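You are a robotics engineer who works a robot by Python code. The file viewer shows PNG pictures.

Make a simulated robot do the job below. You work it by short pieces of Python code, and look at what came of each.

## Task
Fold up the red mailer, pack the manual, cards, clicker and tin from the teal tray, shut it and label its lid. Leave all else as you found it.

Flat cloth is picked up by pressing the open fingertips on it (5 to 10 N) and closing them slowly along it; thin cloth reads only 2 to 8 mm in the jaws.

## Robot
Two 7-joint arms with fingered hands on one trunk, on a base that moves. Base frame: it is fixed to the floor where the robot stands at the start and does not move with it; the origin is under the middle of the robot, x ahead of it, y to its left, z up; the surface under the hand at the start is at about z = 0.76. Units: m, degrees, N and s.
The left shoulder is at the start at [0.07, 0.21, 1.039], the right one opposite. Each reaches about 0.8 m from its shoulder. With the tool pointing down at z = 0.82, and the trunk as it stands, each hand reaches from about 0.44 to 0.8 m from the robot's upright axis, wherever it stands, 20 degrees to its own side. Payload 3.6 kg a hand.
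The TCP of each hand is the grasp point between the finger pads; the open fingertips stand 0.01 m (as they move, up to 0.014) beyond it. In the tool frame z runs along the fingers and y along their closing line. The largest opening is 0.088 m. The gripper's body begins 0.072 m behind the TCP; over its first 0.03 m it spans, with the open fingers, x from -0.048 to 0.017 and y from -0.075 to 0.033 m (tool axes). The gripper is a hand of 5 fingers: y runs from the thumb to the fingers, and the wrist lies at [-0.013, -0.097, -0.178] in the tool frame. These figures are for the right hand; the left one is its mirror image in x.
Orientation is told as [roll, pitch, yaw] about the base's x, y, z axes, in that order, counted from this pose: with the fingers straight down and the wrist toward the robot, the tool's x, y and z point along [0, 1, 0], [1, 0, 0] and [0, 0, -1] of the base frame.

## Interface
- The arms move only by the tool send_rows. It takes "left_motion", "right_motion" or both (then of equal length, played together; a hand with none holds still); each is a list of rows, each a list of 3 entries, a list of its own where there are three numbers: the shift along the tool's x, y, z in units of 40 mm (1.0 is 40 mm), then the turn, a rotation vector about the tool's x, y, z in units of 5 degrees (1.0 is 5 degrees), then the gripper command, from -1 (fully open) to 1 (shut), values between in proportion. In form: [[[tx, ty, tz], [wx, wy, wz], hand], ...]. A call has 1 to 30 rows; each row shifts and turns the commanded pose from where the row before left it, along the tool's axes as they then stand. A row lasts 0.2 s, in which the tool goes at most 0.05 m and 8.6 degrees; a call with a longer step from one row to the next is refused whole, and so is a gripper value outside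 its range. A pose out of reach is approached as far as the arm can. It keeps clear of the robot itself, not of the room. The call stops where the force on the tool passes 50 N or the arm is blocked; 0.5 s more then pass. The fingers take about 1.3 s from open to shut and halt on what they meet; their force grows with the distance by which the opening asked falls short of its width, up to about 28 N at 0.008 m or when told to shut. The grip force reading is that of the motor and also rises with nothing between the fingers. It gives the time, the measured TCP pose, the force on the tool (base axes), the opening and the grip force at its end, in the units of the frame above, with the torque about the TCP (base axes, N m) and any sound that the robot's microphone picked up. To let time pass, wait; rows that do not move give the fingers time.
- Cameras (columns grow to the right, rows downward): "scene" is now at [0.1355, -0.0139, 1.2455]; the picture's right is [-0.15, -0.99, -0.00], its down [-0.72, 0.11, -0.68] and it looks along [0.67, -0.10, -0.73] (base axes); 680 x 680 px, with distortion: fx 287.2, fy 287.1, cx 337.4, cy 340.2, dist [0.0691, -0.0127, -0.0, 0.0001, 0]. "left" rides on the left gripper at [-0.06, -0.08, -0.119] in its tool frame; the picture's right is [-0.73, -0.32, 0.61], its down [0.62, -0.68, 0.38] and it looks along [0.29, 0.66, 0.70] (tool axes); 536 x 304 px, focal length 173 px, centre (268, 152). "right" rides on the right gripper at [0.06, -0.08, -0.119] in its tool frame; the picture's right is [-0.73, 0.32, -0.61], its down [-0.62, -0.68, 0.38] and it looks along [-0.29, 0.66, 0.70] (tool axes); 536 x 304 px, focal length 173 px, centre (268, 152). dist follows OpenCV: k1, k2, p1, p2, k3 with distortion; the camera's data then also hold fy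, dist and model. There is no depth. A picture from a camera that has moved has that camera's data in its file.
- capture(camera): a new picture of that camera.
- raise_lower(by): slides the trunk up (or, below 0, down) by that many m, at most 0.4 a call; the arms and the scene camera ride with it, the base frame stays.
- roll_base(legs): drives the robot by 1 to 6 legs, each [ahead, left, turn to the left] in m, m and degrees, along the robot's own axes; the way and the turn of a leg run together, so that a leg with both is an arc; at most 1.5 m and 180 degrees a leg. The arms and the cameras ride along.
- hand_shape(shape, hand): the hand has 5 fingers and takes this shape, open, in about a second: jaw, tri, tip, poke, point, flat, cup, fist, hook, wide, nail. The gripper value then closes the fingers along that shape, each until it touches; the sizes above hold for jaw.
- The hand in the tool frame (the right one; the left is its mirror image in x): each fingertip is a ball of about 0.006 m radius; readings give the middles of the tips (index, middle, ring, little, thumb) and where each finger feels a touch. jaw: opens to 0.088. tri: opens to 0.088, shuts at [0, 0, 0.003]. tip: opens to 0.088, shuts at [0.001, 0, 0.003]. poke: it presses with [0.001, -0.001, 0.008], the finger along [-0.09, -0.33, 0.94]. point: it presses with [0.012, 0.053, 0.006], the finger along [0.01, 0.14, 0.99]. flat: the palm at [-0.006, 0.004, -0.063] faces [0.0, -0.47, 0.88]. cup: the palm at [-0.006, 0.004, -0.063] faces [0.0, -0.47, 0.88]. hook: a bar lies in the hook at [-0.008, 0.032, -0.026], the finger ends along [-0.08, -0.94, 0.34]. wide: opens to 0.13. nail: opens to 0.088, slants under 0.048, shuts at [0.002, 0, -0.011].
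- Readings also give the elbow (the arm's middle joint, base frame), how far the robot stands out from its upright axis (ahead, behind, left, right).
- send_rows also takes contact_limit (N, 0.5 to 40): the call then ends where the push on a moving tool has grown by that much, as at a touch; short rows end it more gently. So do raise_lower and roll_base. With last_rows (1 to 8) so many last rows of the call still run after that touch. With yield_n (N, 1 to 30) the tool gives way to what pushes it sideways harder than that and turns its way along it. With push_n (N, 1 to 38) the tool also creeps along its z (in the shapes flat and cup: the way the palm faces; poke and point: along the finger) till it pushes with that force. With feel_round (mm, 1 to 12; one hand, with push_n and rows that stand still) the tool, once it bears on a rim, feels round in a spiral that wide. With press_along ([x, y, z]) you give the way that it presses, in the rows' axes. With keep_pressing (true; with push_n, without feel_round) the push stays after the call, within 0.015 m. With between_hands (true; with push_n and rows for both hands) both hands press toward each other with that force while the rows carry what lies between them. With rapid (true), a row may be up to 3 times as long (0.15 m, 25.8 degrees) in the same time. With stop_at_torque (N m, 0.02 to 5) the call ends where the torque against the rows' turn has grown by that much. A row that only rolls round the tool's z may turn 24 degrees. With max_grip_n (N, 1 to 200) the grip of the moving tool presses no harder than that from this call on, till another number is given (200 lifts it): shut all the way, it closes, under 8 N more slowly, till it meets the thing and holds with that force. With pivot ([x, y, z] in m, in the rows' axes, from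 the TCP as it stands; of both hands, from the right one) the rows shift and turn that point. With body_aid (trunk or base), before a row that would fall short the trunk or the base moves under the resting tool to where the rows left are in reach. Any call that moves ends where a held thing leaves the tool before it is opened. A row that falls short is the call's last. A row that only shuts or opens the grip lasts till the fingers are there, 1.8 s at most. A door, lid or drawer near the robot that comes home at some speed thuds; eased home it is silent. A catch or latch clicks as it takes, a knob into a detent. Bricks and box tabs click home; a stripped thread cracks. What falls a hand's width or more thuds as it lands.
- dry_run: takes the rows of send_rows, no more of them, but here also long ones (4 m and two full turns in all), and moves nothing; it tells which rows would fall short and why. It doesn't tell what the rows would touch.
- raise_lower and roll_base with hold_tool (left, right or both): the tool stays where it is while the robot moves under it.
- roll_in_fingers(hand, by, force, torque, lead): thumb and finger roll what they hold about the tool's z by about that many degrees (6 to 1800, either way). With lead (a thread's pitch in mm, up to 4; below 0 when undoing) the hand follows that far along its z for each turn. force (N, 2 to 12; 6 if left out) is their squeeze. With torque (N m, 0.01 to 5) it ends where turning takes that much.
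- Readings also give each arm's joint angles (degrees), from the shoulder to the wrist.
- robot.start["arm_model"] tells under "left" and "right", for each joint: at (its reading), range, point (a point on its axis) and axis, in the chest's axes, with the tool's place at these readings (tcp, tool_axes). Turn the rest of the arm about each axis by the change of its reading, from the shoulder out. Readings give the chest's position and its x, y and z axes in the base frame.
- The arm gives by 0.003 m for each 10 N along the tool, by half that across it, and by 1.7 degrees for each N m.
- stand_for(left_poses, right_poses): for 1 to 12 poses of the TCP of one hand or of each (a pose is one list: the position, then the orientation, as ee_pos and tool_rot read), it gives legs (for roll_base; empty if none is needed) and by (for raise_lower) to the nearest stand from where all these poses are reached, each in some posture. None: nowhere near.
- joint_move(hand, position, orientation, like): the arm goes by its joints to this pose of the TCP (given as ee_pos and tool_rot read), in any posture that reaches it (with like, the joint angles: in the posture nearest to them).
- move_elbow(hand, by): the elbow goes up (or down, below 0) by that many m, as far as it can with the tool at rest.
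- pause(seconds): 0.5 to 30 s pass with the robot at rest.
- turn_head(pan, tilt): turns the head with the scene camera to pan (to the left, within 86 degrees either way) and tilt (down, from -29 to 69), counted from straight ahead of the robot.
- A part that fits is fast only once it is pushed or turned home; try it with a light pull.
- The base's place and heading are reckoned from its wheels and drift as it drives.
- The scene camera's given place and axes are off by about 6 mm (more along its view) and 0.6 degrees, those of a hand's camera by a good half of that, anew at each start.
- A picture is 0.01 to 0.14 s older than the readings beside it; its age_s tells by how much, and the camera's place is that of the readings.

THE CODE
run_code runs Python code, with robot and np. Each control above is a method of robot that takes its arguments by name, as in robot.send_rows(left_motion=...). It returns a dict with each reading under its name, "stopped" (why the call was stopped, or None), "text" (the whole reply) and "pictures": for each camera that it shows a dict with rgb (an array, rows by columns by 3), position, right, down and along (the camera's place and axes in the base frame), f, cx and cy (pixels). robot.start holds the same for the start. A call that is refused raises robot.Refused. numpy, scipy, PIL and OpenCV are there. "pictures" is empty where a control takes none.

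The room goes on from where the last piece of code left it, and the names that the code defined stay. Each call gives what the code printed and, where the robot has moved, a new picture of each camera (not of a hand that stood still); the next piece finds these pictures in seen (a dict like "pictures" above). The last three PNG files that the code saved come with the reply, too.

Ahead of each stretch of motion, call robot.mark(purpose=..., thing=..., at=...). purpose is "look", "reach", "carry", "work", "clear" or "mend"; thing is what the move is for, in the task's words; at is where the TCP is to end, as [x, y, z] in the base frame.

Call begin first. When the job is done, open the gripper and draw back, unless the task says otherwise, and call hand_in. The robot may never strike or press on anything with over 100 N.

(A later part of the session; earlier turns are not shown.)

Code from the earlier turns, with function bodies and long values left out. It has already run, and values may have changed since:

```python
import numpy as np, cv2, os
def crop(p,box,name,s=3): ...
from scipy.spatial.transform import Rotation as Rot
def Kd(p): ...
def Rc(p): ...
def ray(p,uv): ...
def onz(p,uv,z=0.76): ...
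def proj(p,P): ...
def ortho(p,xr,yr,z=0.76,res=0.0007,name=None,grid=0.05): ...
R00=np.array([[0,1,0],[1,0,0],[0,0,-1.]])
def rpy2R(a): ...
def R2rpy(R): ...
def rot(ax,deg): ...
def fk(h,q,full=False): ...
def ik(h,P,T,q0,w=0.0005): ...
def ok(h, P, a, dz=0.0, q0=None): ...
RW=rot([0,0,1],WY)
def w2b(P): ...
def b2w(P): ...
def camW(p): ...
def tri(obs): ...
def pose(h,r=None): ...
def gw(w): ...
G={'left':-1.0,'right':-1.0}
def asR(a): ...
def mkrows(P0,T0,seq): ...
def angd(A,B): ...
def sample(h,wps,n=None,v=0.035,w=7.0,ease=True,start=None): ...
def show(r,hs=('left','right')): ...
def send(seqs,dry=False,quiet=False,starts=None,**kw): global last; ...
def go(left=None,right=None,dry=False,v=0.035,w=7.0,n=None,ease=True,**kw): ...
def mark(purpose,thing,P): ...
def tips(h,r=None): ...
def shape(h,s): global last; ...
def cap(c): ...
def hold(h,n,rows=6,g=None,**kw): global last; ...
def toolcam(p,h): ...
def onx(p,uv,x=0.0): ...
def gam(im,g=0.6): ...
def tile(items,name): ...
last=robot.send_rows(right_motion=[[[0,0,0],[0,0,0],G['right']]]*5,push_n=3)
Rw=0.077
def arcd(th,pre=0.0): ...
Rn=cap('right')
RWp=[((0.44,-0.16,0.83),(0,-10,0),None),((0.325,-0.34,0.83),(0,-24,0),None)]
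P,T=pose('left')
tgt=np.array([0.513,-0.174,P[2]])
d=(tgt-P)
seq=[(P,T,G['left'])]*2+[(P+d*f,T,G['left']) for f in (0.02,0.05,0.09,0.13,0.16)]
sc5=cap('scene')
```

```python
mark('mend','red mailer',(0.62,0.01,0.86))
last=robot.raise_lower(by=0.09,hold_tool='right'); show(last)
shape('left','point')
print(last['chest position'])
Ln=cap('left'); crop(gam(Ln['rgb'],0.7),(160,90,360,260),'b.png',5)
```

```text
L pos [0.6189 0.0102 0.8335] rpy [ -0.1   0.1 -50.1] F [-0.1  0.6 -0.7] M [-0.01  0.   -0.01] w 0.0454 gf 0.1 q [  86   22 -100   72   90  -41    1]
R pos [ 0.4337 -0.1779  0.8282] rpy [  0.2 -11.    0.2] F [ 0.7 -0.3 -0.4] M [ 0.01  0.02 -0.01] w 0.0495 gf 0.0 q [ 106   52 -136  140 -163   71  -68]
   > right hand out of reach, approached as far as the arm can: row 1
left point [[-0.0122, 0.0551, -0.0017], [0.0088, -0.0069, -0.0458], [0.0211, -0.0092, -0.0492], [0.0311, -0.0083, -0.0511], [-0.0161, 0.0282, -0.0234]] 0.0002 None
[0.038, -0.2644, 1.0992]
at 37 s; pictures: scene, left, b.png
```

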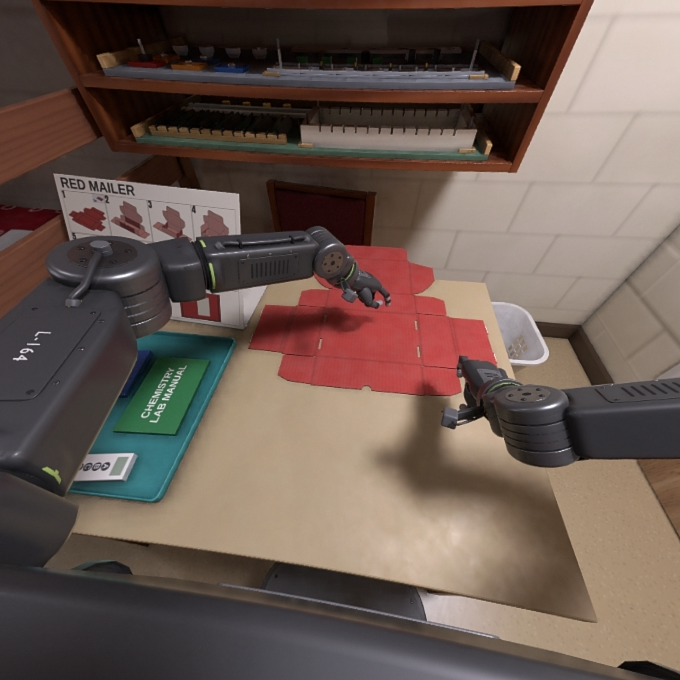

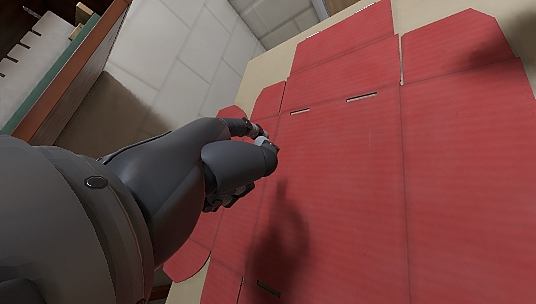

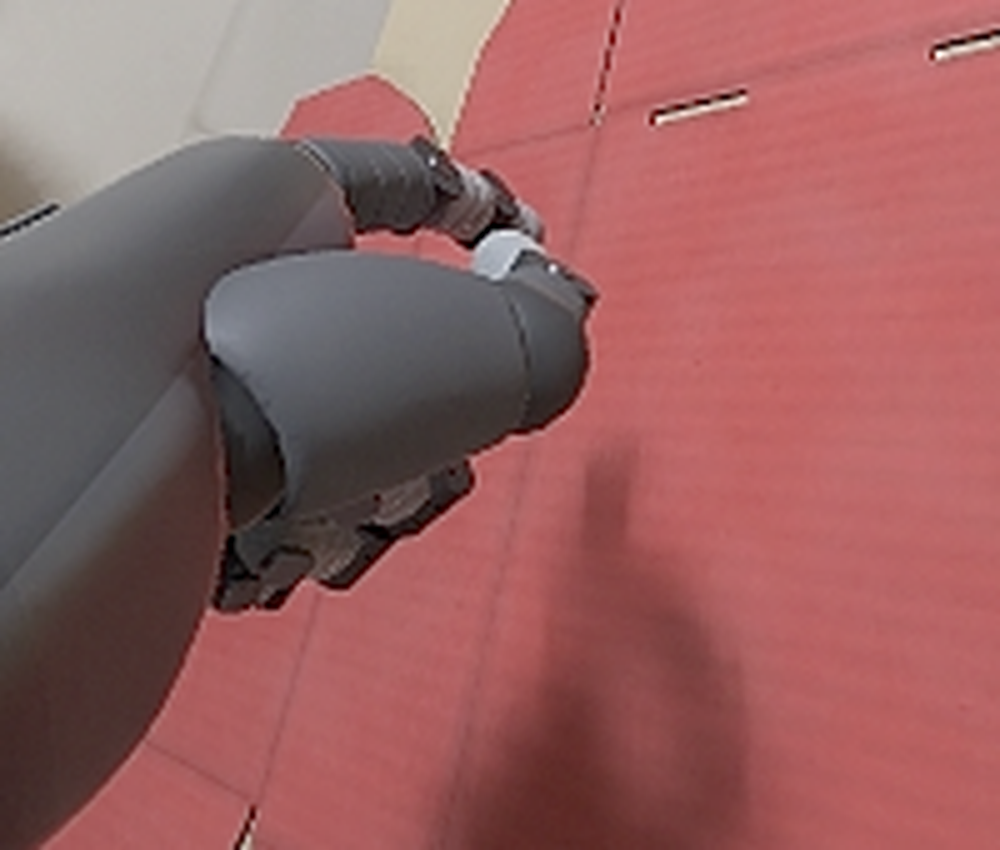

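```python
def chestW(r=None):
    r=r or last
    c=b2w(r['chest position']); A=RW.T@np.array(r['chest axes']).T
    return c,A
def ikW(h,P,a,q0,dz=0.0,w=0.0005):
    c,A=chestW()
    return ik(h,A.T@(np.array(P)-c-[0,0,dz]),A.T@asR(a),np.array(q0,float),w)
def elbowW(h,q,dz=0):
    c,A=chestW(); return A@fk(h,q,True)[2][3]+c+[0,0,dz]
def chain(h,poses,q0,dz=0):
    q=np.array(q0,float)
    for P,a in poses:
        q,e,ea=ikW(h,P,a,q,dz)
        print(np.round(P,3),np.round(R2rpy(asR(a))),np.round(q).astype(int),'err %.3f %.1f'%(e,ea),'elbow',np.round(elbowW(h,q,dz),2))
    return q
def tcp_for(tipW,tipT,a): return np.array(tipW)-asR(a)@np.array(tipT)
LP=np.array([-0.0122,0.0551,-0.0017]); RP=LP*[-1,1,1]
print('left'); chain('left',[(tcp_for((0.622,-0.008,0.769),LP,(0,-8,-65)),(0,-8,-65)),(tcp_for((0.495,-0.228,0.769),LP,(0,-8,-65)),(0,-8,-65)),(tcp_for((0.44,-0.228,0.769),LP,(0,-8,-65)),(0,-8,-65))],last['left_joint angles'])
for dz in (0,0.06):
  print('right flipped',dz)
  chain('right',[((0.33,-0.337,0.745),(0,-25,10)),((0.37,-0.337,0.81),(0,-25,10)),((0.46,-0.337,0.83),(0,-25,10)),((0.5,-0.45,0.86),(30,0,30)),((0.69,-0.37,0.77),Rot.from_euler('XYZ',[0,0,0]).as_matrix()@rot([0,0,1],-35)@rot([0,1,0],40)@rot([1,0,0],75)@R00),((0.5,-0.12,0.80),(0,0,90)),((0.5,-0.28,0.80),(0,0,90))],[60,60,-60,120,40,-60,60],dz)
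```

```text
left
[0.61  0.046 0.76 ] [ -0.  -8. -65.] [ 69  26 -87  65 104 -38 -42] err 0.000 0.0 elbow [0.34 0.32 1.  ]
[ 0.483 -0.174  0.76 ] [ -0.  -8. -65.] [ 59   6 -82  80  51 -44  11] err 0.000 0.0 elbow [0.33 0.21 0.94]
[ 0.428 -0.174  0.76 ] [ -0.  -8. -65.] [ 55   8 -83  93  40 -50  22] err 0.000 0.0 elbow [0.32 0.23 0.92]
right flipped 0
[ 0.33  -0.337  0.745] [ -0. -25.  10.] [ 30  96 -96 130 -62 -43 132] err 0.000 0.0 elbow [ 0.07 -0.52  1.1 ]
[ 0.37  -0.337  0.81 ] [ -0. -25.  10.] [ 33 102 -84 136 -44 -33 122] err 0.000 0.0 elbow [ 0.05 -0.52  1.13]
[ 0.46  -0.337  0.83 ] [ -0. -25.  10.] [ 40  92 -73 126 -11 -26  95] err 0.000 0.0 elbow [ 0.09 -0.52  1.09]
[ 0.5  -0.45  0.86] [30.  0. 30.] [ 51  67 -47  57 120 -80 -40] err 0.000 0.0 elbow [ 0.19 -0.48  1.03]
[ 0.69 -0.37  0.77] [ 75.  40. -35.] [ 58  32 -48  14 124 -50  29] err 0.000 0.0 elbow [ 0.31 -0.36  0.97]
[ 0.5  -0.12  0.8 ] [ 0.  0. 90.] [ 58  42 -66  91  96 -67 -52] err 0.000 0.0 elbow [ 0.28 -0.4   0.98]
[ 0.5  -0.28  0.8 ] [ 0.  0. 90.] [ 55  57 -60  82 107 -75 -75] err 0.000 0.0 elbow [ 0.23 -0.45  1.  ]
right flipped 0.06
[ 0.33  -0.337  0.745] [ -0. -25.  10.] [ 23  86 -94 119 -67 -46 137] err 0.000 0.0 elbow [ 0.09 -0.51  1.11]
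[ 0.37  -0.337  0.81 ] [ -0. -25.  10.] [ 29  93 -87 127 -54 -38 128] err 0.000 0.0 elbow [ 0.08 -0.52  1.15]
[ 0.46  -0.337  0.83 ] [ -0. -25.  10.] [ 41  85 -82 119 -29 -27 109] err 0.000 0.0 elbow [ 0.11 -0.51  1.12]
[ 0.5  -0.45  0.86] [30.  0. 30.] [ 68  66 -88  50 -36  70 126] err 0.000 0.0 elbow [ 0.21 -0.48  1.1 ]
[ 0.69 -0.37  0.77] [ 75.  40. -35.] [  68   32 -146   26   65   35  171] err 0.008 9.2 elbow [ 0.31 -0.36  1.04]
[ 0.5  -0.12  0.8 ] [ 0.  0. 90.] [ 101   28 -145   85   -8   29   81] err 0.000 0.0 elbow [ 0.35 -0.34  1.19]
[ 0.5  -0.28  0.8 ] [ 0.  0. 90.] [ 100   45 -146   76  -13   47   70] err 0.000 0.0 elbow [ 0.3  -0.42  1.17]
at 37 s; pictures: none, as the robot has not moved
```

```python
def sweep(h,q0,q1,n=11):
    c,A=chestW(); sx=1 if h=='right' else -1
    pts=np.array([[0,0.05,0.006],[0,-0.05,0.006],[0.075*sx,-0.09,-0.119],[-0.048*sx,0.03,-0.04]])
    for f in np.linspace(0,1,n):
        q=np.array(q0)*(1-f)+np.array(q1)*f; P,T=fk(h,q); P=A@P+c; T=A@T
        print(round(f,1),np.round(P,3),'lowest',np.round((P+pts@T.T)[:,2].min(),3),'cam',np.round(P+T@pts[2],2))
q1=chain('right',[((0.34,-0.345,0.83),(0,-25,10))],[33,100,-84,132,-44,-33,122])
sweep('right',last['right_joint angles'],q1)
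q2=chain('right',[((0.34,-0.345,0.83),(0,-25,10))],[20,80,-40,132,30,-50,90])
sweep('right',last['right_joint angles'],q2)
```

```text
[ 0.34  -0.345  0.83 ] [ -0. -25.  10.] [ 35 110 -88 141 -52 -32 129] err 0.000 0.0 elbow [ 0.03 -0.51  1.16]
0.0 [ 0.432 -0.175  0.83 ] lowest 0.815 cam [ 0.32 -0.1   0.93]
0.1 [ 0.386 -0.151  0.799] lowest 0.785 cam [ 0.33 -0.1   0.95]
0.2 [ 0.351 -0.129  0.79 ] lowest 0.757 cam [ 0.36 -0.14  0.96]
0.3 [ 0.331 -0.117  0.795] lowest 0.749 cam [ 0.37 -0.19  0.94]
0.4 [ 0.325 -0.117  0.804] lowest 0.756 cam [ 0.37 -0.24  0.9 ]
0.5 [ 0.328 -0.132  0.812] lowest 0.773 cam [ 0.33 -0.29  0.86]
0.6 [ 0.333 -0.159  0.816] lowest 0.794 cam [ 0.28 -0.32  0.83]
0.7 [ 0.338 -0.195  0.817] lowest 0.813 cam [ 0.22 -0.32  0.82]
0.8 [ 0.341 -0.238  0.818] lowest 0.8 cam [ 0.19 -0.3   0.84]
0.9 [ 0.342 -0.289  0.822] lowest 0.796 cam [ 0.18 -0.29  0.87]
1.0 [ 0.34  -0.345  0.83 ] lowest 0.803 cam [ 0.2  -0.29  0.9 ]
[ 0.34  -0.345  0.83 ] [ -0. -25.  10.] [ 21 111 -77 141 -55 -36 135] err 0.000 0.0 elbow [ 0.05 -0.51  1.18]
0.0 [ 0.432 -0.175  0.83 ] lowest 0.815 cam [ 0.32 -0.1   0.93]
0.1 [ 0.384 -0.147  0.798] lowest 0.783 cam [ 0.33 -0.1   0.95]
0.2 [ 0.348 -0.122  0.79 ] lowest 0.755 cam [ 0.36 -0.13  0.96]
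0.3 [ 0.328 -0.109  0.795] lowest 0.748 cam [ 0.37 -0.19  0.94]
0.4 [ 0.323 -0.112  0.804] lowest 0.756 cam [ 0.36 -0.24  0.9 ]
0.5 [ 0.326 -0.13   0.811] lowest 0.773 cam [ 0.33 -0.29  0.86]
0.6 [ 0.331 -0.16   0.813] lowest 0.793 cam [ 0.27 -0.31  0.83]
0.7 [ 0.335 -0.199  0.813] lowest 0.809 cam [ 0.22 -0.32  0.82]
0.8 [ 0.337 -0.243  0.815] lowest 0.796 cam [ 0.18 -0.3   0.84]
0.9 [ 0.338 -0.292  0.82 ] lowest 0.794 cam [ 0.18 -0.29  0.87]
1.0 [ 0.34  -0.345  0.83 ] lowest 0.803 cam [ 0.2  -0.29  0.9 ]
at 37 s; pictures: none, as the robot has not moved
```

```python
aL=(0,-8,-65)
LW=[(tcp_for((0.622,-0.008,0.777),LP,aL),aL,None)]
RWp=[((0.46,-0.24,0.89),(0,-12,3),None),((0.45,-0.36,0.92),(0,-15,5),None)]
go(LW,RWp,dry=True)
qa=chain('right',[((0.46,-0.24,0.89),(0,-12,3)),((0.45,-0.36,0.92),(0,-15,5))],last['right_joint angles'])
q1=chain('right',[((0.37,-0.36,0.86),(0,-22,10))],[33,100,-84,132,-44,-33,122])
sweep('right',qa,q1)
```

```text
every row is in reach
left fingertips at the last pose, as now bent (base frame): [[0.655, -0.19, 0.778], [0.636, -0.122, 0.812], [0.645, -0.112, 0.815], [0.654, -0.107, 0.817], [0.636, -0.166, 0.795]]
right fingertips at the last pose, as now bent (base frame): [[0.553, -0.553, 0.939], [0.516, -0.569, 0.958], [0.514, -0.584, 0.964], [0.514, -0.594, 0.97], [0.495, -0.567, 0.923]]
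[ 0.46 -0.24  0.89] [  0. -12.   3.] [ 122   70 -138  138 -150   56  -93] err 0.000 0.0 elbow [ 0.18 -0.49  1.15]
[ 0.45 -0.36  0.92] [  0. -15.   5.] [ 121  100 -125  131 -127   46 -140] err 0.000 0.0 elbow [ 0.05 -0.52  1.07]
[ 0.37 -0.36  0.86] [  0. -22.  10.] [ 32 113 -74 139 -34 -23 121] err 0.000 0.0 elbow [ 0.03 -0.5   1.18]
0.0 [ 0.45 -0.36  0.92] lowest 0.901 cam [ 0.33 -0.3   1.01]
0.1 [ 0.435 -0.32   0.914] lowest 0.904 cam [ 0.34 -0.29  1.05]
0.2 [ 0.426 -0.293  0.921] lowest 0.898 cam [ 0.36 -0.31  1.07]
0.3 [ 0.423 -0.284  0.932] lowest 0.887 cam [ 0.37 -0.36  1.07]
0.4 [ 0.425 -0.29   0.939] lowest 0.892 cam [ 0.37 -0.41  1.04]
0.5 [ 0.425 -0.307  0.936] lowest 0.889 cam [ 0.35 -0.45  0.99]
0.6 [ 0.42  -0.326  0.923] lowest 0.887 cam [ 0.31 -0.45  0.94]
0.7 [ 0.41  -0.342  0.905] lowest 0.887 cam [ 0.27 -0.43  0.9 ]
0.8 [ 0.395 -0.351  0.886] lowest 0.878 cam [ 0.23 -0.39  0.89]
0.9 [ 0.381 -0.356  0.871] lowest 0.849 cam [ 0.22 -0.34  0.91]
1.0 [ 0.37 -0.36  0.86] lowest 0.836 cam [ 0.23 -0.31  0.94]
at 37 s; pictures: scene
```

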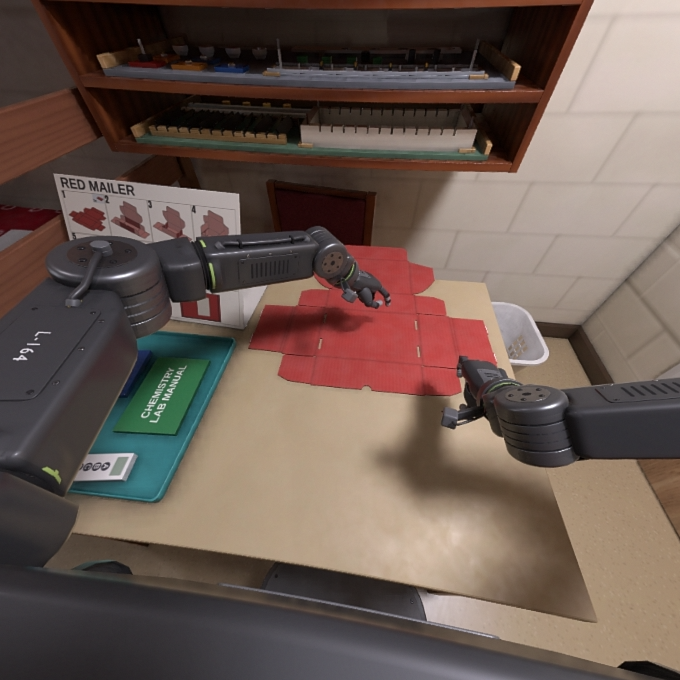

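```python
mark('reach','red mailer',LW[-1][0])
r=go(LW,RWp)
def jm(h,P,a,like=None):
    global last
    kw={} if like is None else {'like':[float(x) for x in like]}
    last=robot.joint_move(hand=h,position=[float(x) for x in w2b(P)],orientation=[float(x) for x in R2rpy(RW@asR(a))],**kw); show(last,(h,)); return last
mark('reach','red mailer front wall',(0.37,-0.36,0.85))
r=jm('right',(0.37,-0.36,0.85),(0,-22,10),[32,105,-74,136,-34,-23,118])
mark('carry','red mailer',tcp_for((0.50,-0.228,0.769),LP,aL))
r=hold('left',5,5)
P,T=pose('left'); print(tips('left')[0])
d=np.array([0.50-0.622,-0.228+0.008,0])
seq=[(P+d*f,T,G['left']) for f in (0.02,0.05,0.09,0.13,0.16)]
r=send({'left':seq},push_n=5,keep_pressing=True)
sc5=cap('scene')
ortho(sc5,(0.12,1.02),(-0.58,0.36),0.763,0.0009,'b.png')
```

```text
L pos [0.6104 0.0477 0.7676] rpy [  0.1  -7.8 -64.8] F [ 0.5 -0.1  0. ] M [-0.05 -0.   -0.02] w 0.0002 gf 0.0 q [ 70  27 -89  67 105 -37 -41]
R pos [ 0.4468 -0.3589  0.9185] rpy [  0.  -15.    5.1] F [-0.8  0.3 -0.4] M [ 0.    0.02 -0.02] w 0.0495 gf 0.1 q [ 112  100 -118  132 -129   45 -137]
   > left joints allow a turn about the tool's z of: [40.0, -10.0]
   > right joints allow a turn about the tool's z of: [50.0, -10.0]
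R pos [ 0.3701 -0.3602  0.851 ] rpy [  0.1 -21.8  10. ] F [-0.2  0.  -0.7] M [-0.02  0.01 -0.02] w 0.0495 gf 0.1 q [ 35 111 -78 138 -33 -24 118]
L pos [0.6112 0.0439 0.76  ] rpy [  0.1  -7.9 -64.8] F [ 0.4 -0.5  0.7] M [-0.04 -0.03 -0.02] w 0.0002 gf 0.1 q [ 70  26 -89  65 106 -37 -42]
   > left_mean force: [-0.23, 0.01, 0.21]
   > left_still pressing with: 5
   > left_touch: [[-0.0104, 0.053, 0.0041], -, -, -, -]
   > right_mean force: [-0.09, 0.05, 0.22]
   > left joints allow a turn about the tool's z of: [40.0, -10.0]
[ 0.62354724 -0.0082586   0.76746365]
L pos [0.5919 0.0086 0.7593] rpy [  0.1  -7.9 -64.8] F [0.1 0.1 1.2] M [-0.07 -0.05  0.02] w 0.0002 gf 0.0 q [ 71  25 -92  71  99 -33 -31]
   > left_still pressing with: 5
   > left_touch: [[-0.0122, 0.0522, 0.0058], -, -, -, -]
   > left joints allow a turn about the tool's z of: [50.0, 0.0]
at 47 s; pictures: scene, right, left, b.png
```

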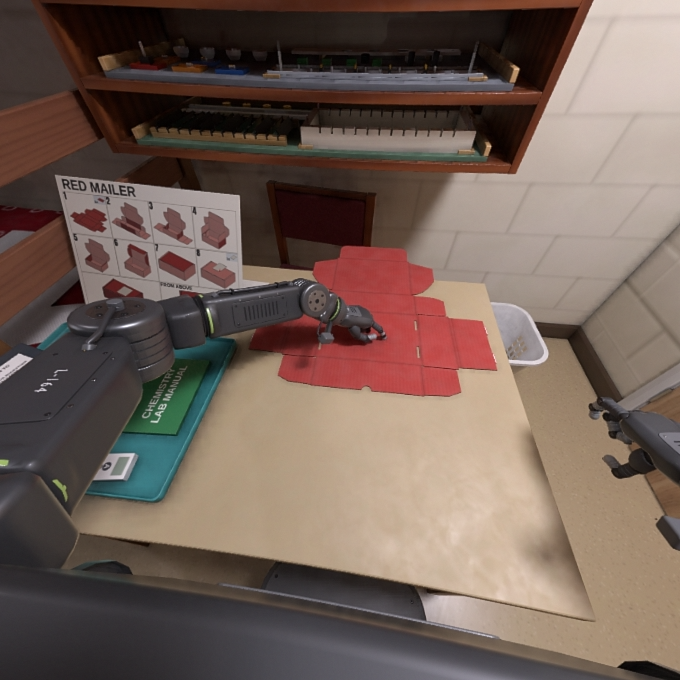

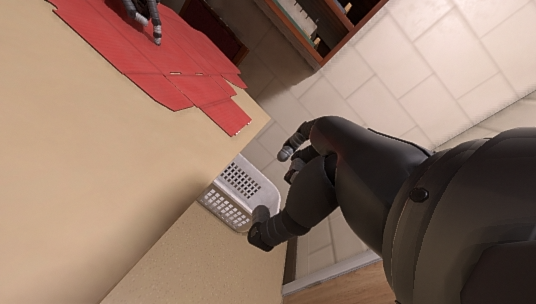

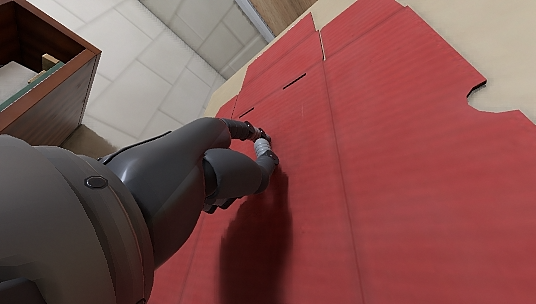

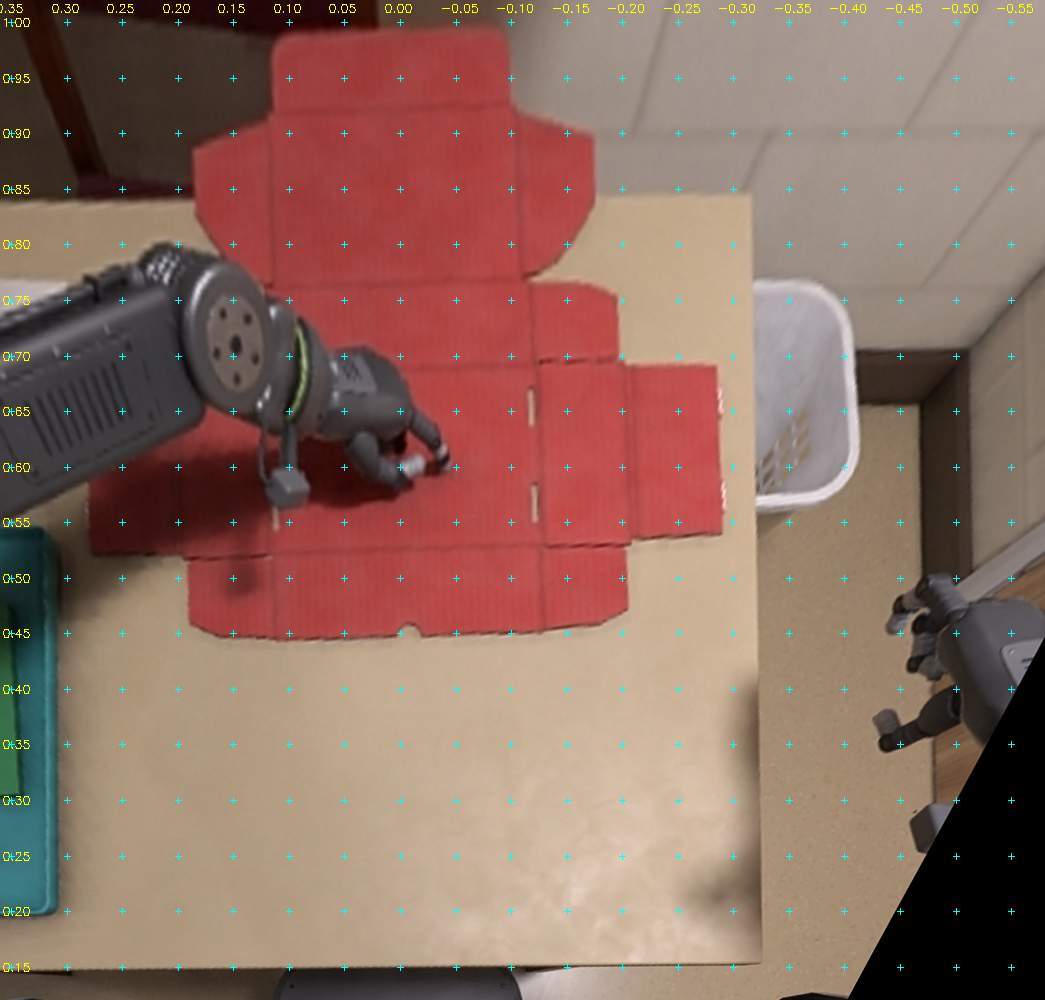

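```python
mark('work','red mailer: press to slide it',pose('left')[0])
r=hold('left',10,6)
print(tips('left')[0])
ims=[robot.capture(camera='scene')['pictures']['scene']['rgb'].astype(float) for i in range(3)]
crop(gam(np.mean(ims,0),0.8),(50,170,250,310),'a.png',6)
```

```text
L pos [0.5932 0.0088 0.758 ] rpy [ -0.1  -8.8 -64.8] F [-0.7  3.7  8.7] M [-0.45 -0.09  0.01] w 0.0807 gf 0.1 q [ 70  25 -92  70 100 -32 -33]
   > left_mean force: [-0.78, 2.04, 5.93]
   > left_still pressing with: 10
   > left_touch: [[-0.0125, 0.0542, 0.0028], -, -, -, -]
   > right_mean force: [0.24, -0.05, -0.03]
   > left joints allow a turn about the tool's z of: [50.0, 0.0]
[ 0.60469232 -0.04299792  0.76532958]
at 49 s; pictures: scene, left, a.png
```

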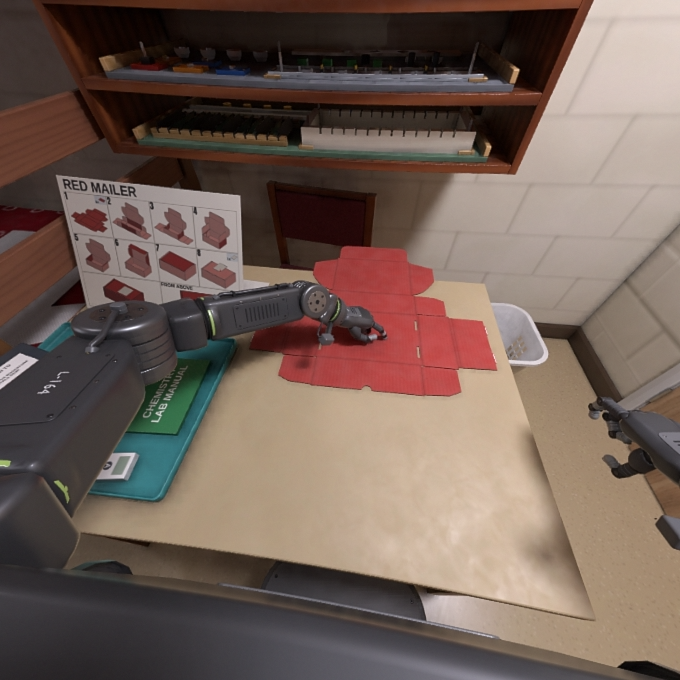

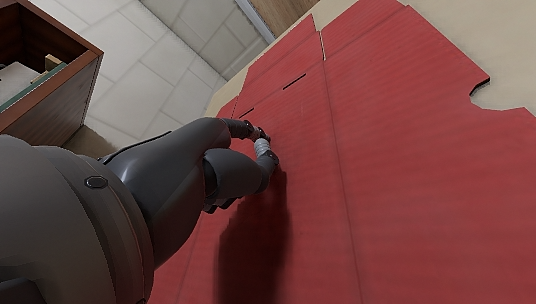

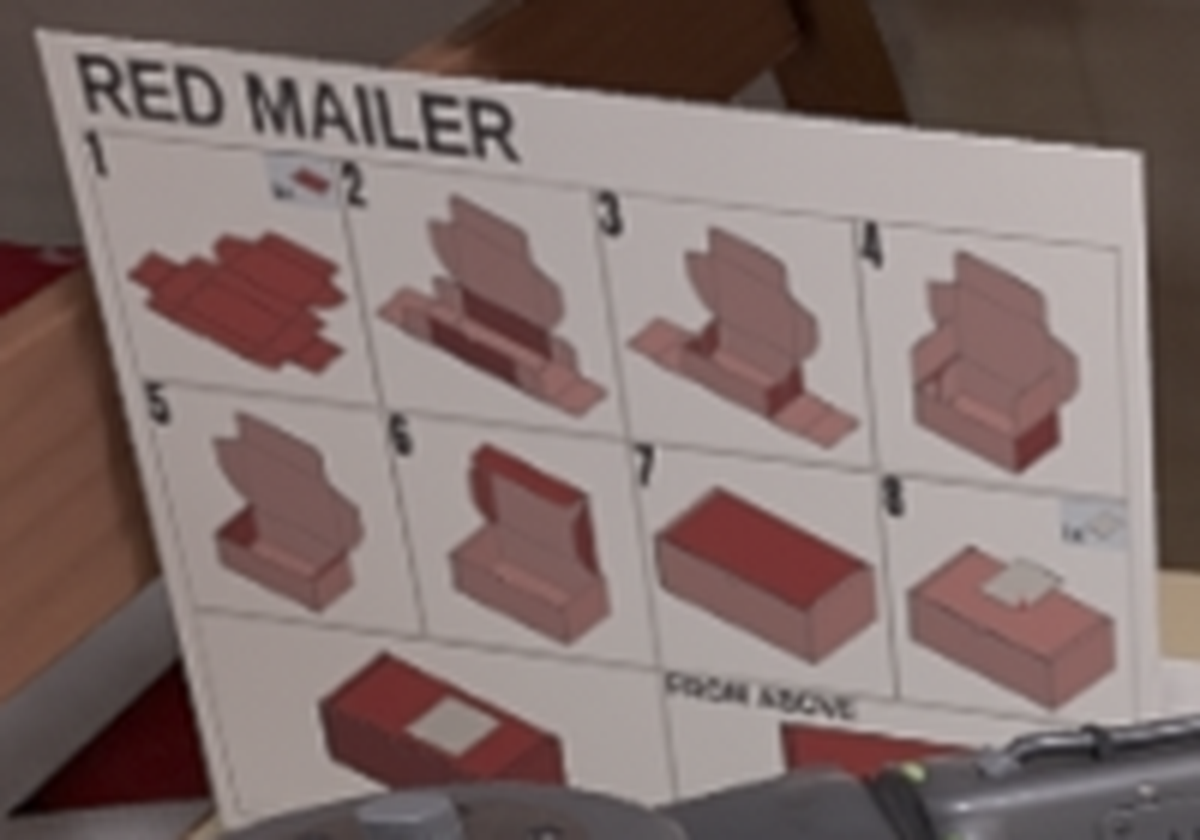

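```python
P,T=pose('left'); d=np.array([-0.123,-0.219,0])
mark('carry','red mailer',P+d)
I0=cap('left')['rgb'].astype(float)
seq=[(P+d*f,T,G['left']) for f in (0.02,0.06,0.11)]
r=send({'left':seq},push_n=8,keep_pressing=True)
I1=cap('left')['rgb'].astype(float)
def red(I): return (I[...,0]-I[...,1]>45)
a,b=red(I0)[40:200,400:],red(I1)[40:200,400:]
print('changed',(a!=b).mean())
if (a!=b).mean()<0.035:
    P1,T1=pose('left'); rem=d*0.89
    fs=np.cumsum([0.5,0.8]+[1]*9+[0.7,0.35]); fs/=fs[-1]
    r=send({'left':[(P1+rem*f,T1,G['left']) for f in fs]},push_n=8,keep_pressing=True)
sc5=cap('scene')
ortho(sc5,(0.12,1.02),(-0.58,0.36),0.762,0.0009,'b.png')
```

```text
L pos [ 0.5785 -0.0155  0.7581] rpy [  0.   -8.5 -64.6] F [2.1 1.9 6.3] M [-0.35 -0.05  0.11] w 0.0 gf 0.0 q [ 72  24 -94  73  94 -30 -24]
   > left_still pressing with: 8
   > left_touch: [[-0.011, 0.0533, 0.0041], -, -, -, -]
   > left joints allow a turn about the tool's z of: [50.0, 0.0]
changed 0.28602941176470587
at 50 s; pictures: scene, left, b.png
```

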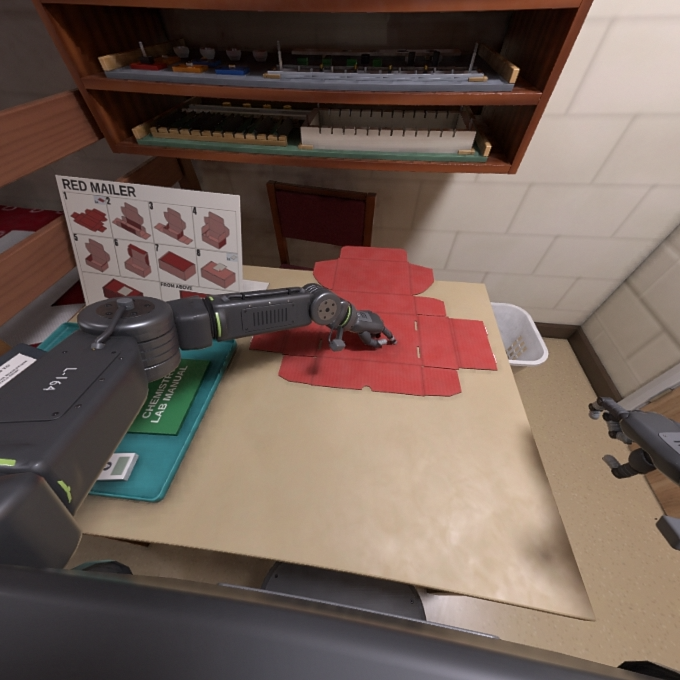

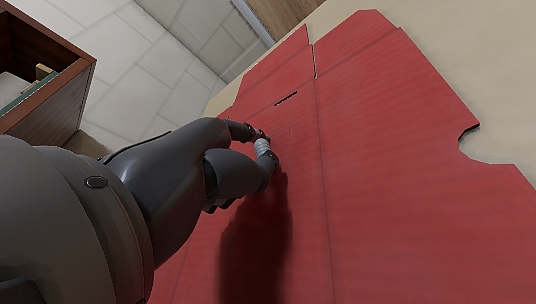

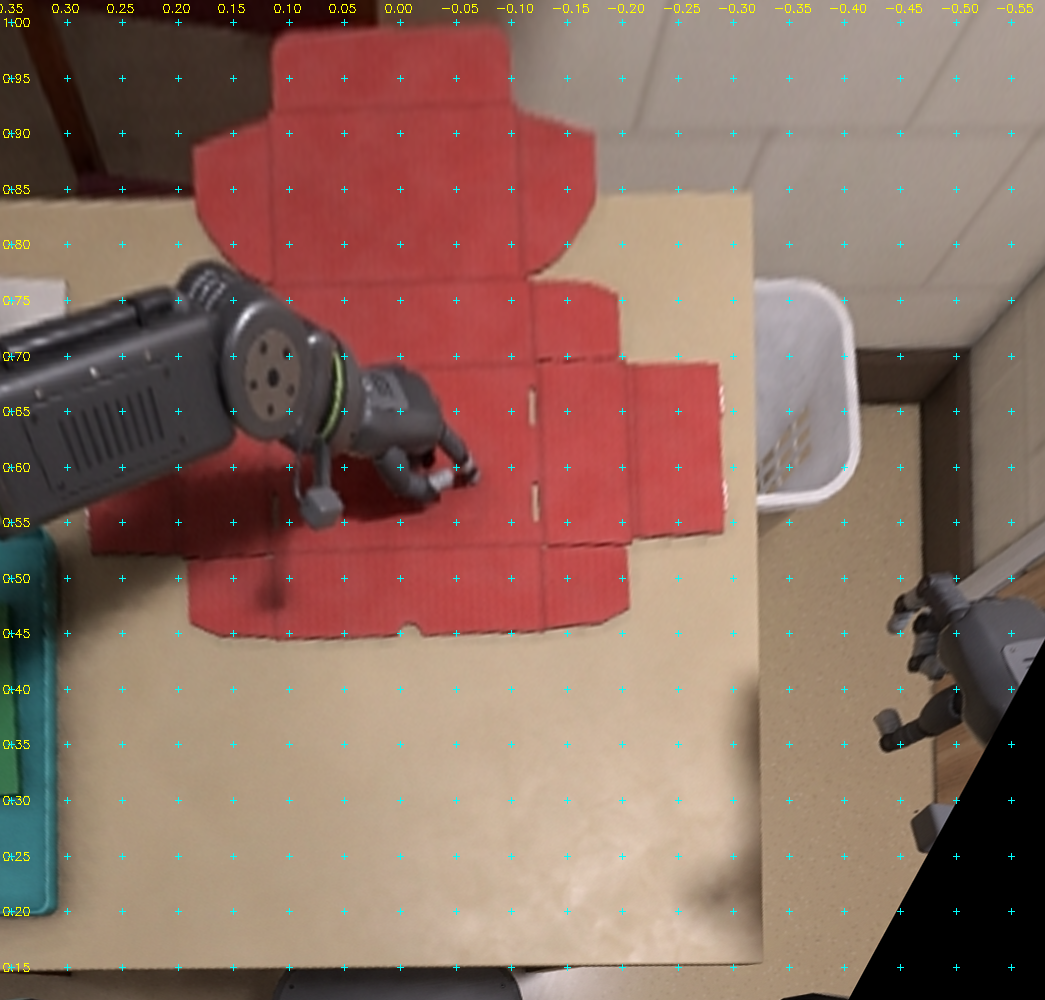

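```python
aP=(0,-10,-35)
LW=[(tcp_for((0.595,-0.06,0.785),LP,(0,-8,-62)),(0,-8,-62),None),(tcp_for((0.68,0.18,0.795),LP,aP),aP,None),(tcp_for((0.693,0.213,0.769),LP,aP),aP,None)]
go(LW+[(tcp_for((0.693,-0.02,0.765),LP,aP),aP,None)],dry=True,v=0.045)
mark('mend','red mailer',LW[-1][0])
r=go(LW)
last=robot.send_rows(left_motion=[[[0,0,0],[0,0,0],-1]]*5,push_n=3); show(last,('left',)); print(tips('left')[0])
Ln=cap('left'); ortho(Ln,(0.55,0.85),(0.0,0.33),0.762,0.0004,'a.png')
```

```text
every row is in reach
left fingertips at the last pose, as now bent (base frame): [[0.725, -0.191, 0.76], [0.676, -0.143, 0.798], [0.679, -0.13, 0.802], [0.683, -0.121, 0.805], [0.697, -0.18, 0.778]]
L pos [0.6581 0.2533 0.7569] rpy [  0.3  -9.4 -35.3] F [-0.2 -1.1  0.4] M [ 0.17 -0.02  0.06] w 0.0 gf 0.1 q [ 67  44 -86  62 104 -29 -32]
   > left joints allow a turn about the tool's z of: [30.0, 0.0]
L pos [0.6587 0.2536 0.7553] rpy [  0.2  -9.6 -35.2] F [-0.7  0.8  2.4] M [ 0.07 -0.11  0.05] w 0.0 gf 0.0 q [ 67  43 -85  62 105 -29 -33]
   > left_mean force: [-0.54, -0.73, 1.6]
   > left_touch: [[-0.0109, 0.0531, 0.0044], -, -, -, -]
   > right_mean force: [0.03, 0.07, 0.0]
   > left joints allow a turn about the tool's z of: [30.0, 0.0]
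[0.69558101 0.21438012 0.76387248]
at 54 s; pictures: scene, left, a.png
```

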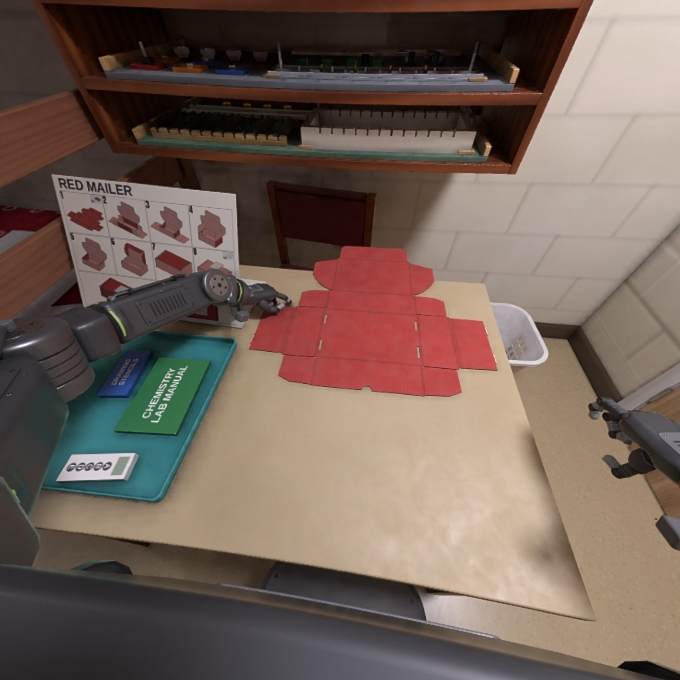

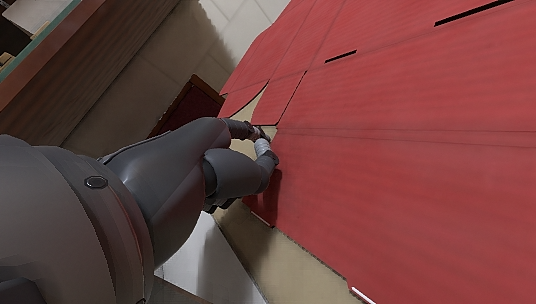

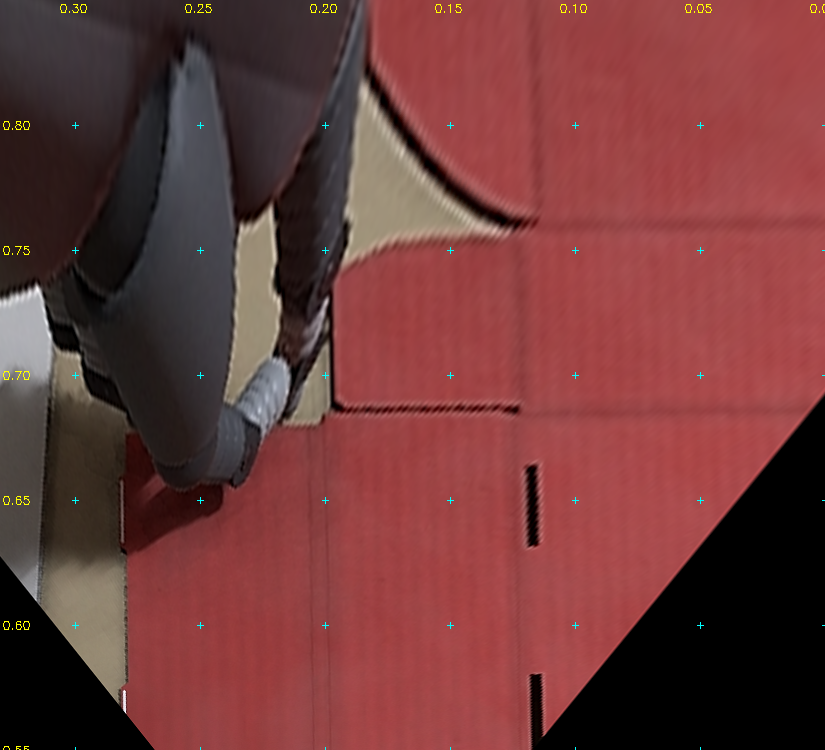

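```python
P,T=pose('left')
d=np.array([-0.003,-0.235,0])
mark('carry','red mailer',P+d)
fs=np.cumsum([0.3,0.4,0.6,0.9]+[1]*9+[0.7,0.35]); fs/=fs[-1]
r=send({'left':[(P+d*f,rot([0,0,1],-10*f)@T,-1) for f in fs]},push_n=3,pivot=[float(x) for x in [0,0,0]]) if False else None
seq=[]
tip0=tips('left')[0]
for f in fs:
    Tf=rot([0,0,1],-10*f)@T; seq.append((tip0+d*f-Tf@LP-(tip0-T@LP-P),Tf,-1))
r=send({'left':seq},push_n=3)
print(tips('left')[0])
sc6=cap('scene')
ortho(sc6,(0.12,1.02),(-0.58,0.36),0.762,0.0009,'b.png')
tile([(sc5['rgb'],(40,165,260,345),2.7),(sc6['rgb'],(40,165,260,345),2.7)],'a.png')
```

```text
L pos [0.6613 0.0249 0.7616] rpy [  0.1  -9.5 -45.1] F [0.1 1.4 0.3] M [ 0.02 -0.    0.  ] w 0.0 gf 0.1 q [ 71  20 -90  59  84 -28  -8]
   > left joints allow a turn about the tool's z of: [0.0, 0.0]
[ 0.69043802 -0.02006248  0.77014766]
at 58 s; pictures: scene, left, b.png, a.png
```

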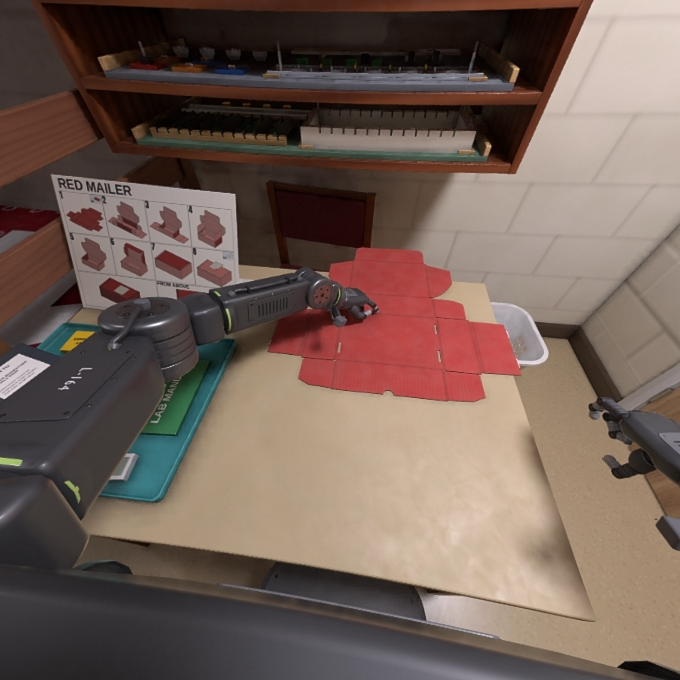

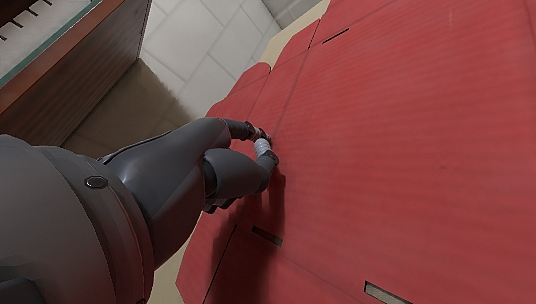

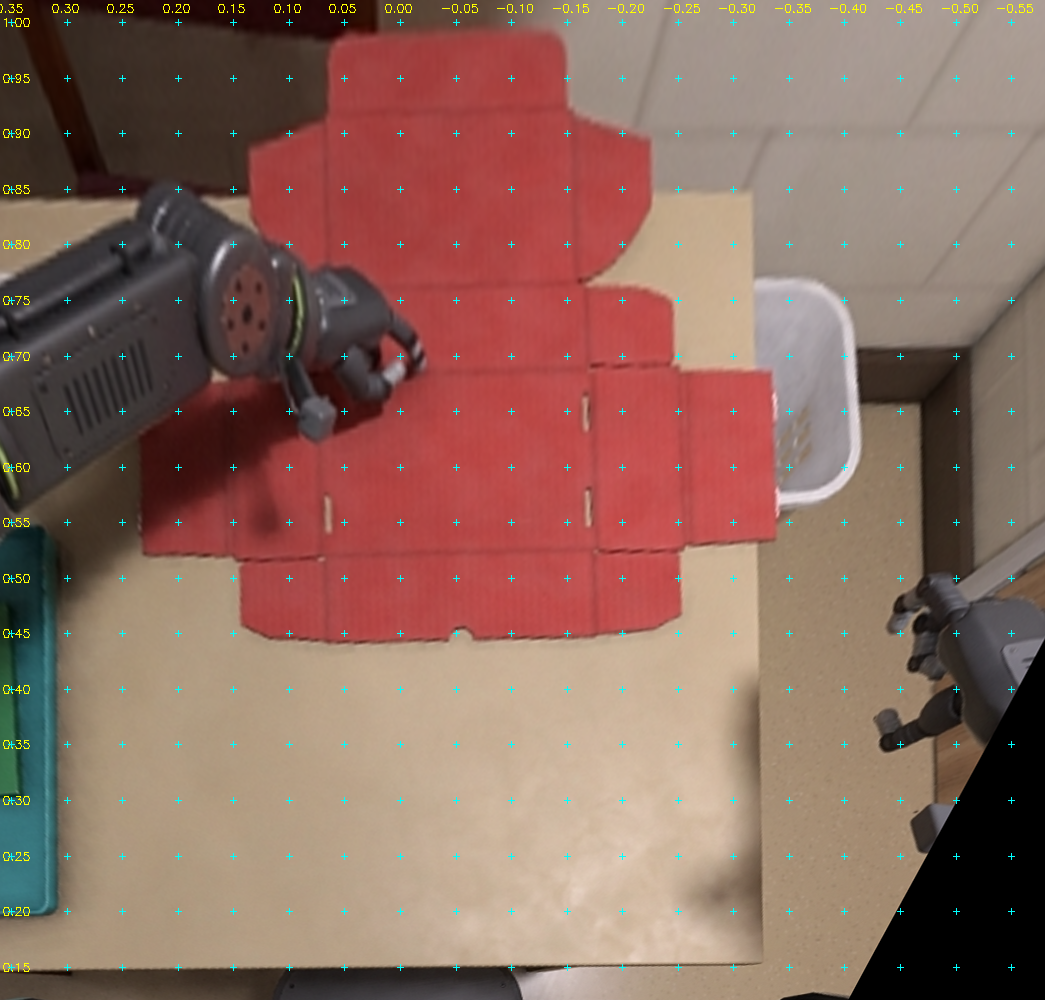

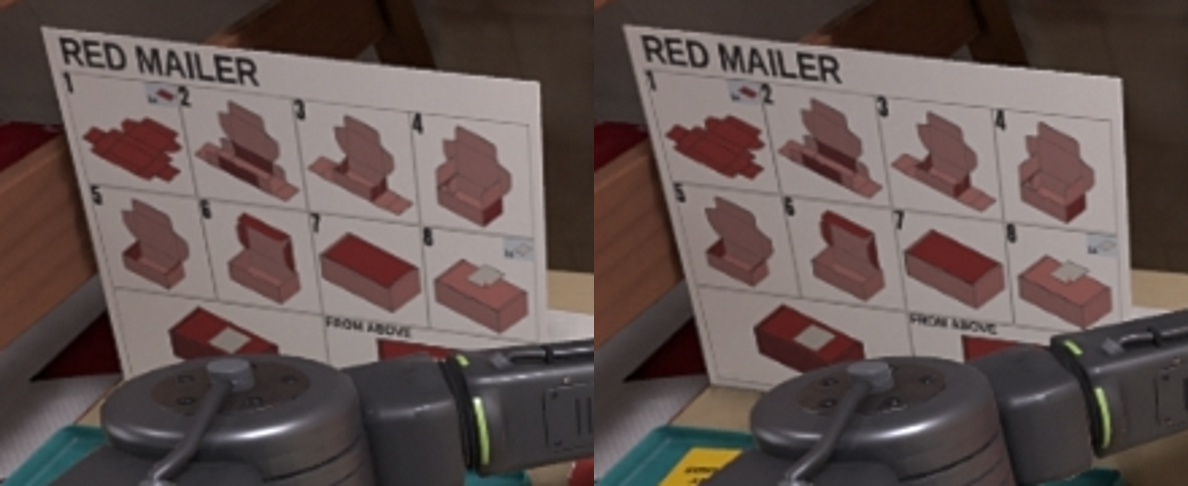

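```python
aP=(0,-4,-35)
LW=[(tcp_for((0.692,0.0,0.782),LP,(0,-8,-43)),(0,-8,-43),None),(tcp_for((0.691,0.145,0.783),LP,aP),aP,None),(tcp_for((0.690,0.162,0.769),LP,aP),aP,None)]
mark('mend','red mailer',LW[-1][0])
r=go(LW,v=0.04)
last=robot.send_rows(left_motion=[[[0,0,0],[0,0,0],-1]]*5,push_n=4); show(last,('left',)); print(tips('left')[0])
P,T=pose('left'); tip0=P+T@LP
d=np.array([0.0,-0.182,-0.0003])
mark('carry','red mailer',P+d)
fs=np.cumsum([0.4,0.4,0.6,0.9]+[1]*8+[0.7,0.35]); fs/=fs[-1]
seq=[]
for f in fs:
    Tf=rot([0,0,1],-15*f)@T; seq.append((tip0+d*f-Tf@LP,Tf,-1))
r=send({'left':seq})
print(tips('left')[0])
sc6=cap('scene')
ortho(sc6,(0.12,1.02),(-0.58,0.36),0.762,0.0009,'b.png')
```

```text
L pos [0.6525 0.2031 0.7625] rpy [ -0.1  -4.2 -35.2] F [ 0.2  0.2 -0.2] M [ 0.01  0.01 -0.04] w 0.0 gf 0.0 q [ 70  40 -88  66  89 -34 -13]
   > left joints allow a turn about the tool's z of: [40.0, 0.0]
L pos [0.6538 0.2028 0.7591] rpy [ -0.1  -4.4 -35.1] F [-0.8  0.   3.5] M [-0.11 -0.11  0.02] w 0.0806 gf 0.1 q [ 70  39 -87  65  89 -33 -14]
   > left_mean force: [-0.2, 0.33, 1.29]
   > left_touch: [[-0.0115, 0.0534, 0.0029], -, -, -, -]
   > right_mean force: [-0.19, 0.12, 0.01]
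   > left joints allow a turn about the tool's z of: [40.0, 0.0]
[0.69038534 0.16227644 0.76422258]
L pos [0.666  0.0293 0.7601] rpy [  0.   -4.7 -50. ] F [0.3 1.6 6.5] M [-0.3  -0.15  0.06] w 0.0806 gf 0.0 q [ 71  15 -86  49  93 -38 -25]
   > left_touch: [[-0.0125, 0.0539, 0.0037], -, -, -, -]
   > left joints allow a turn about the tool's z of: [20.0, 0.0]
[ 0.69173811 -0.01797326  0.76403589]
at 64 s; pictures: scene, left, b.png
```

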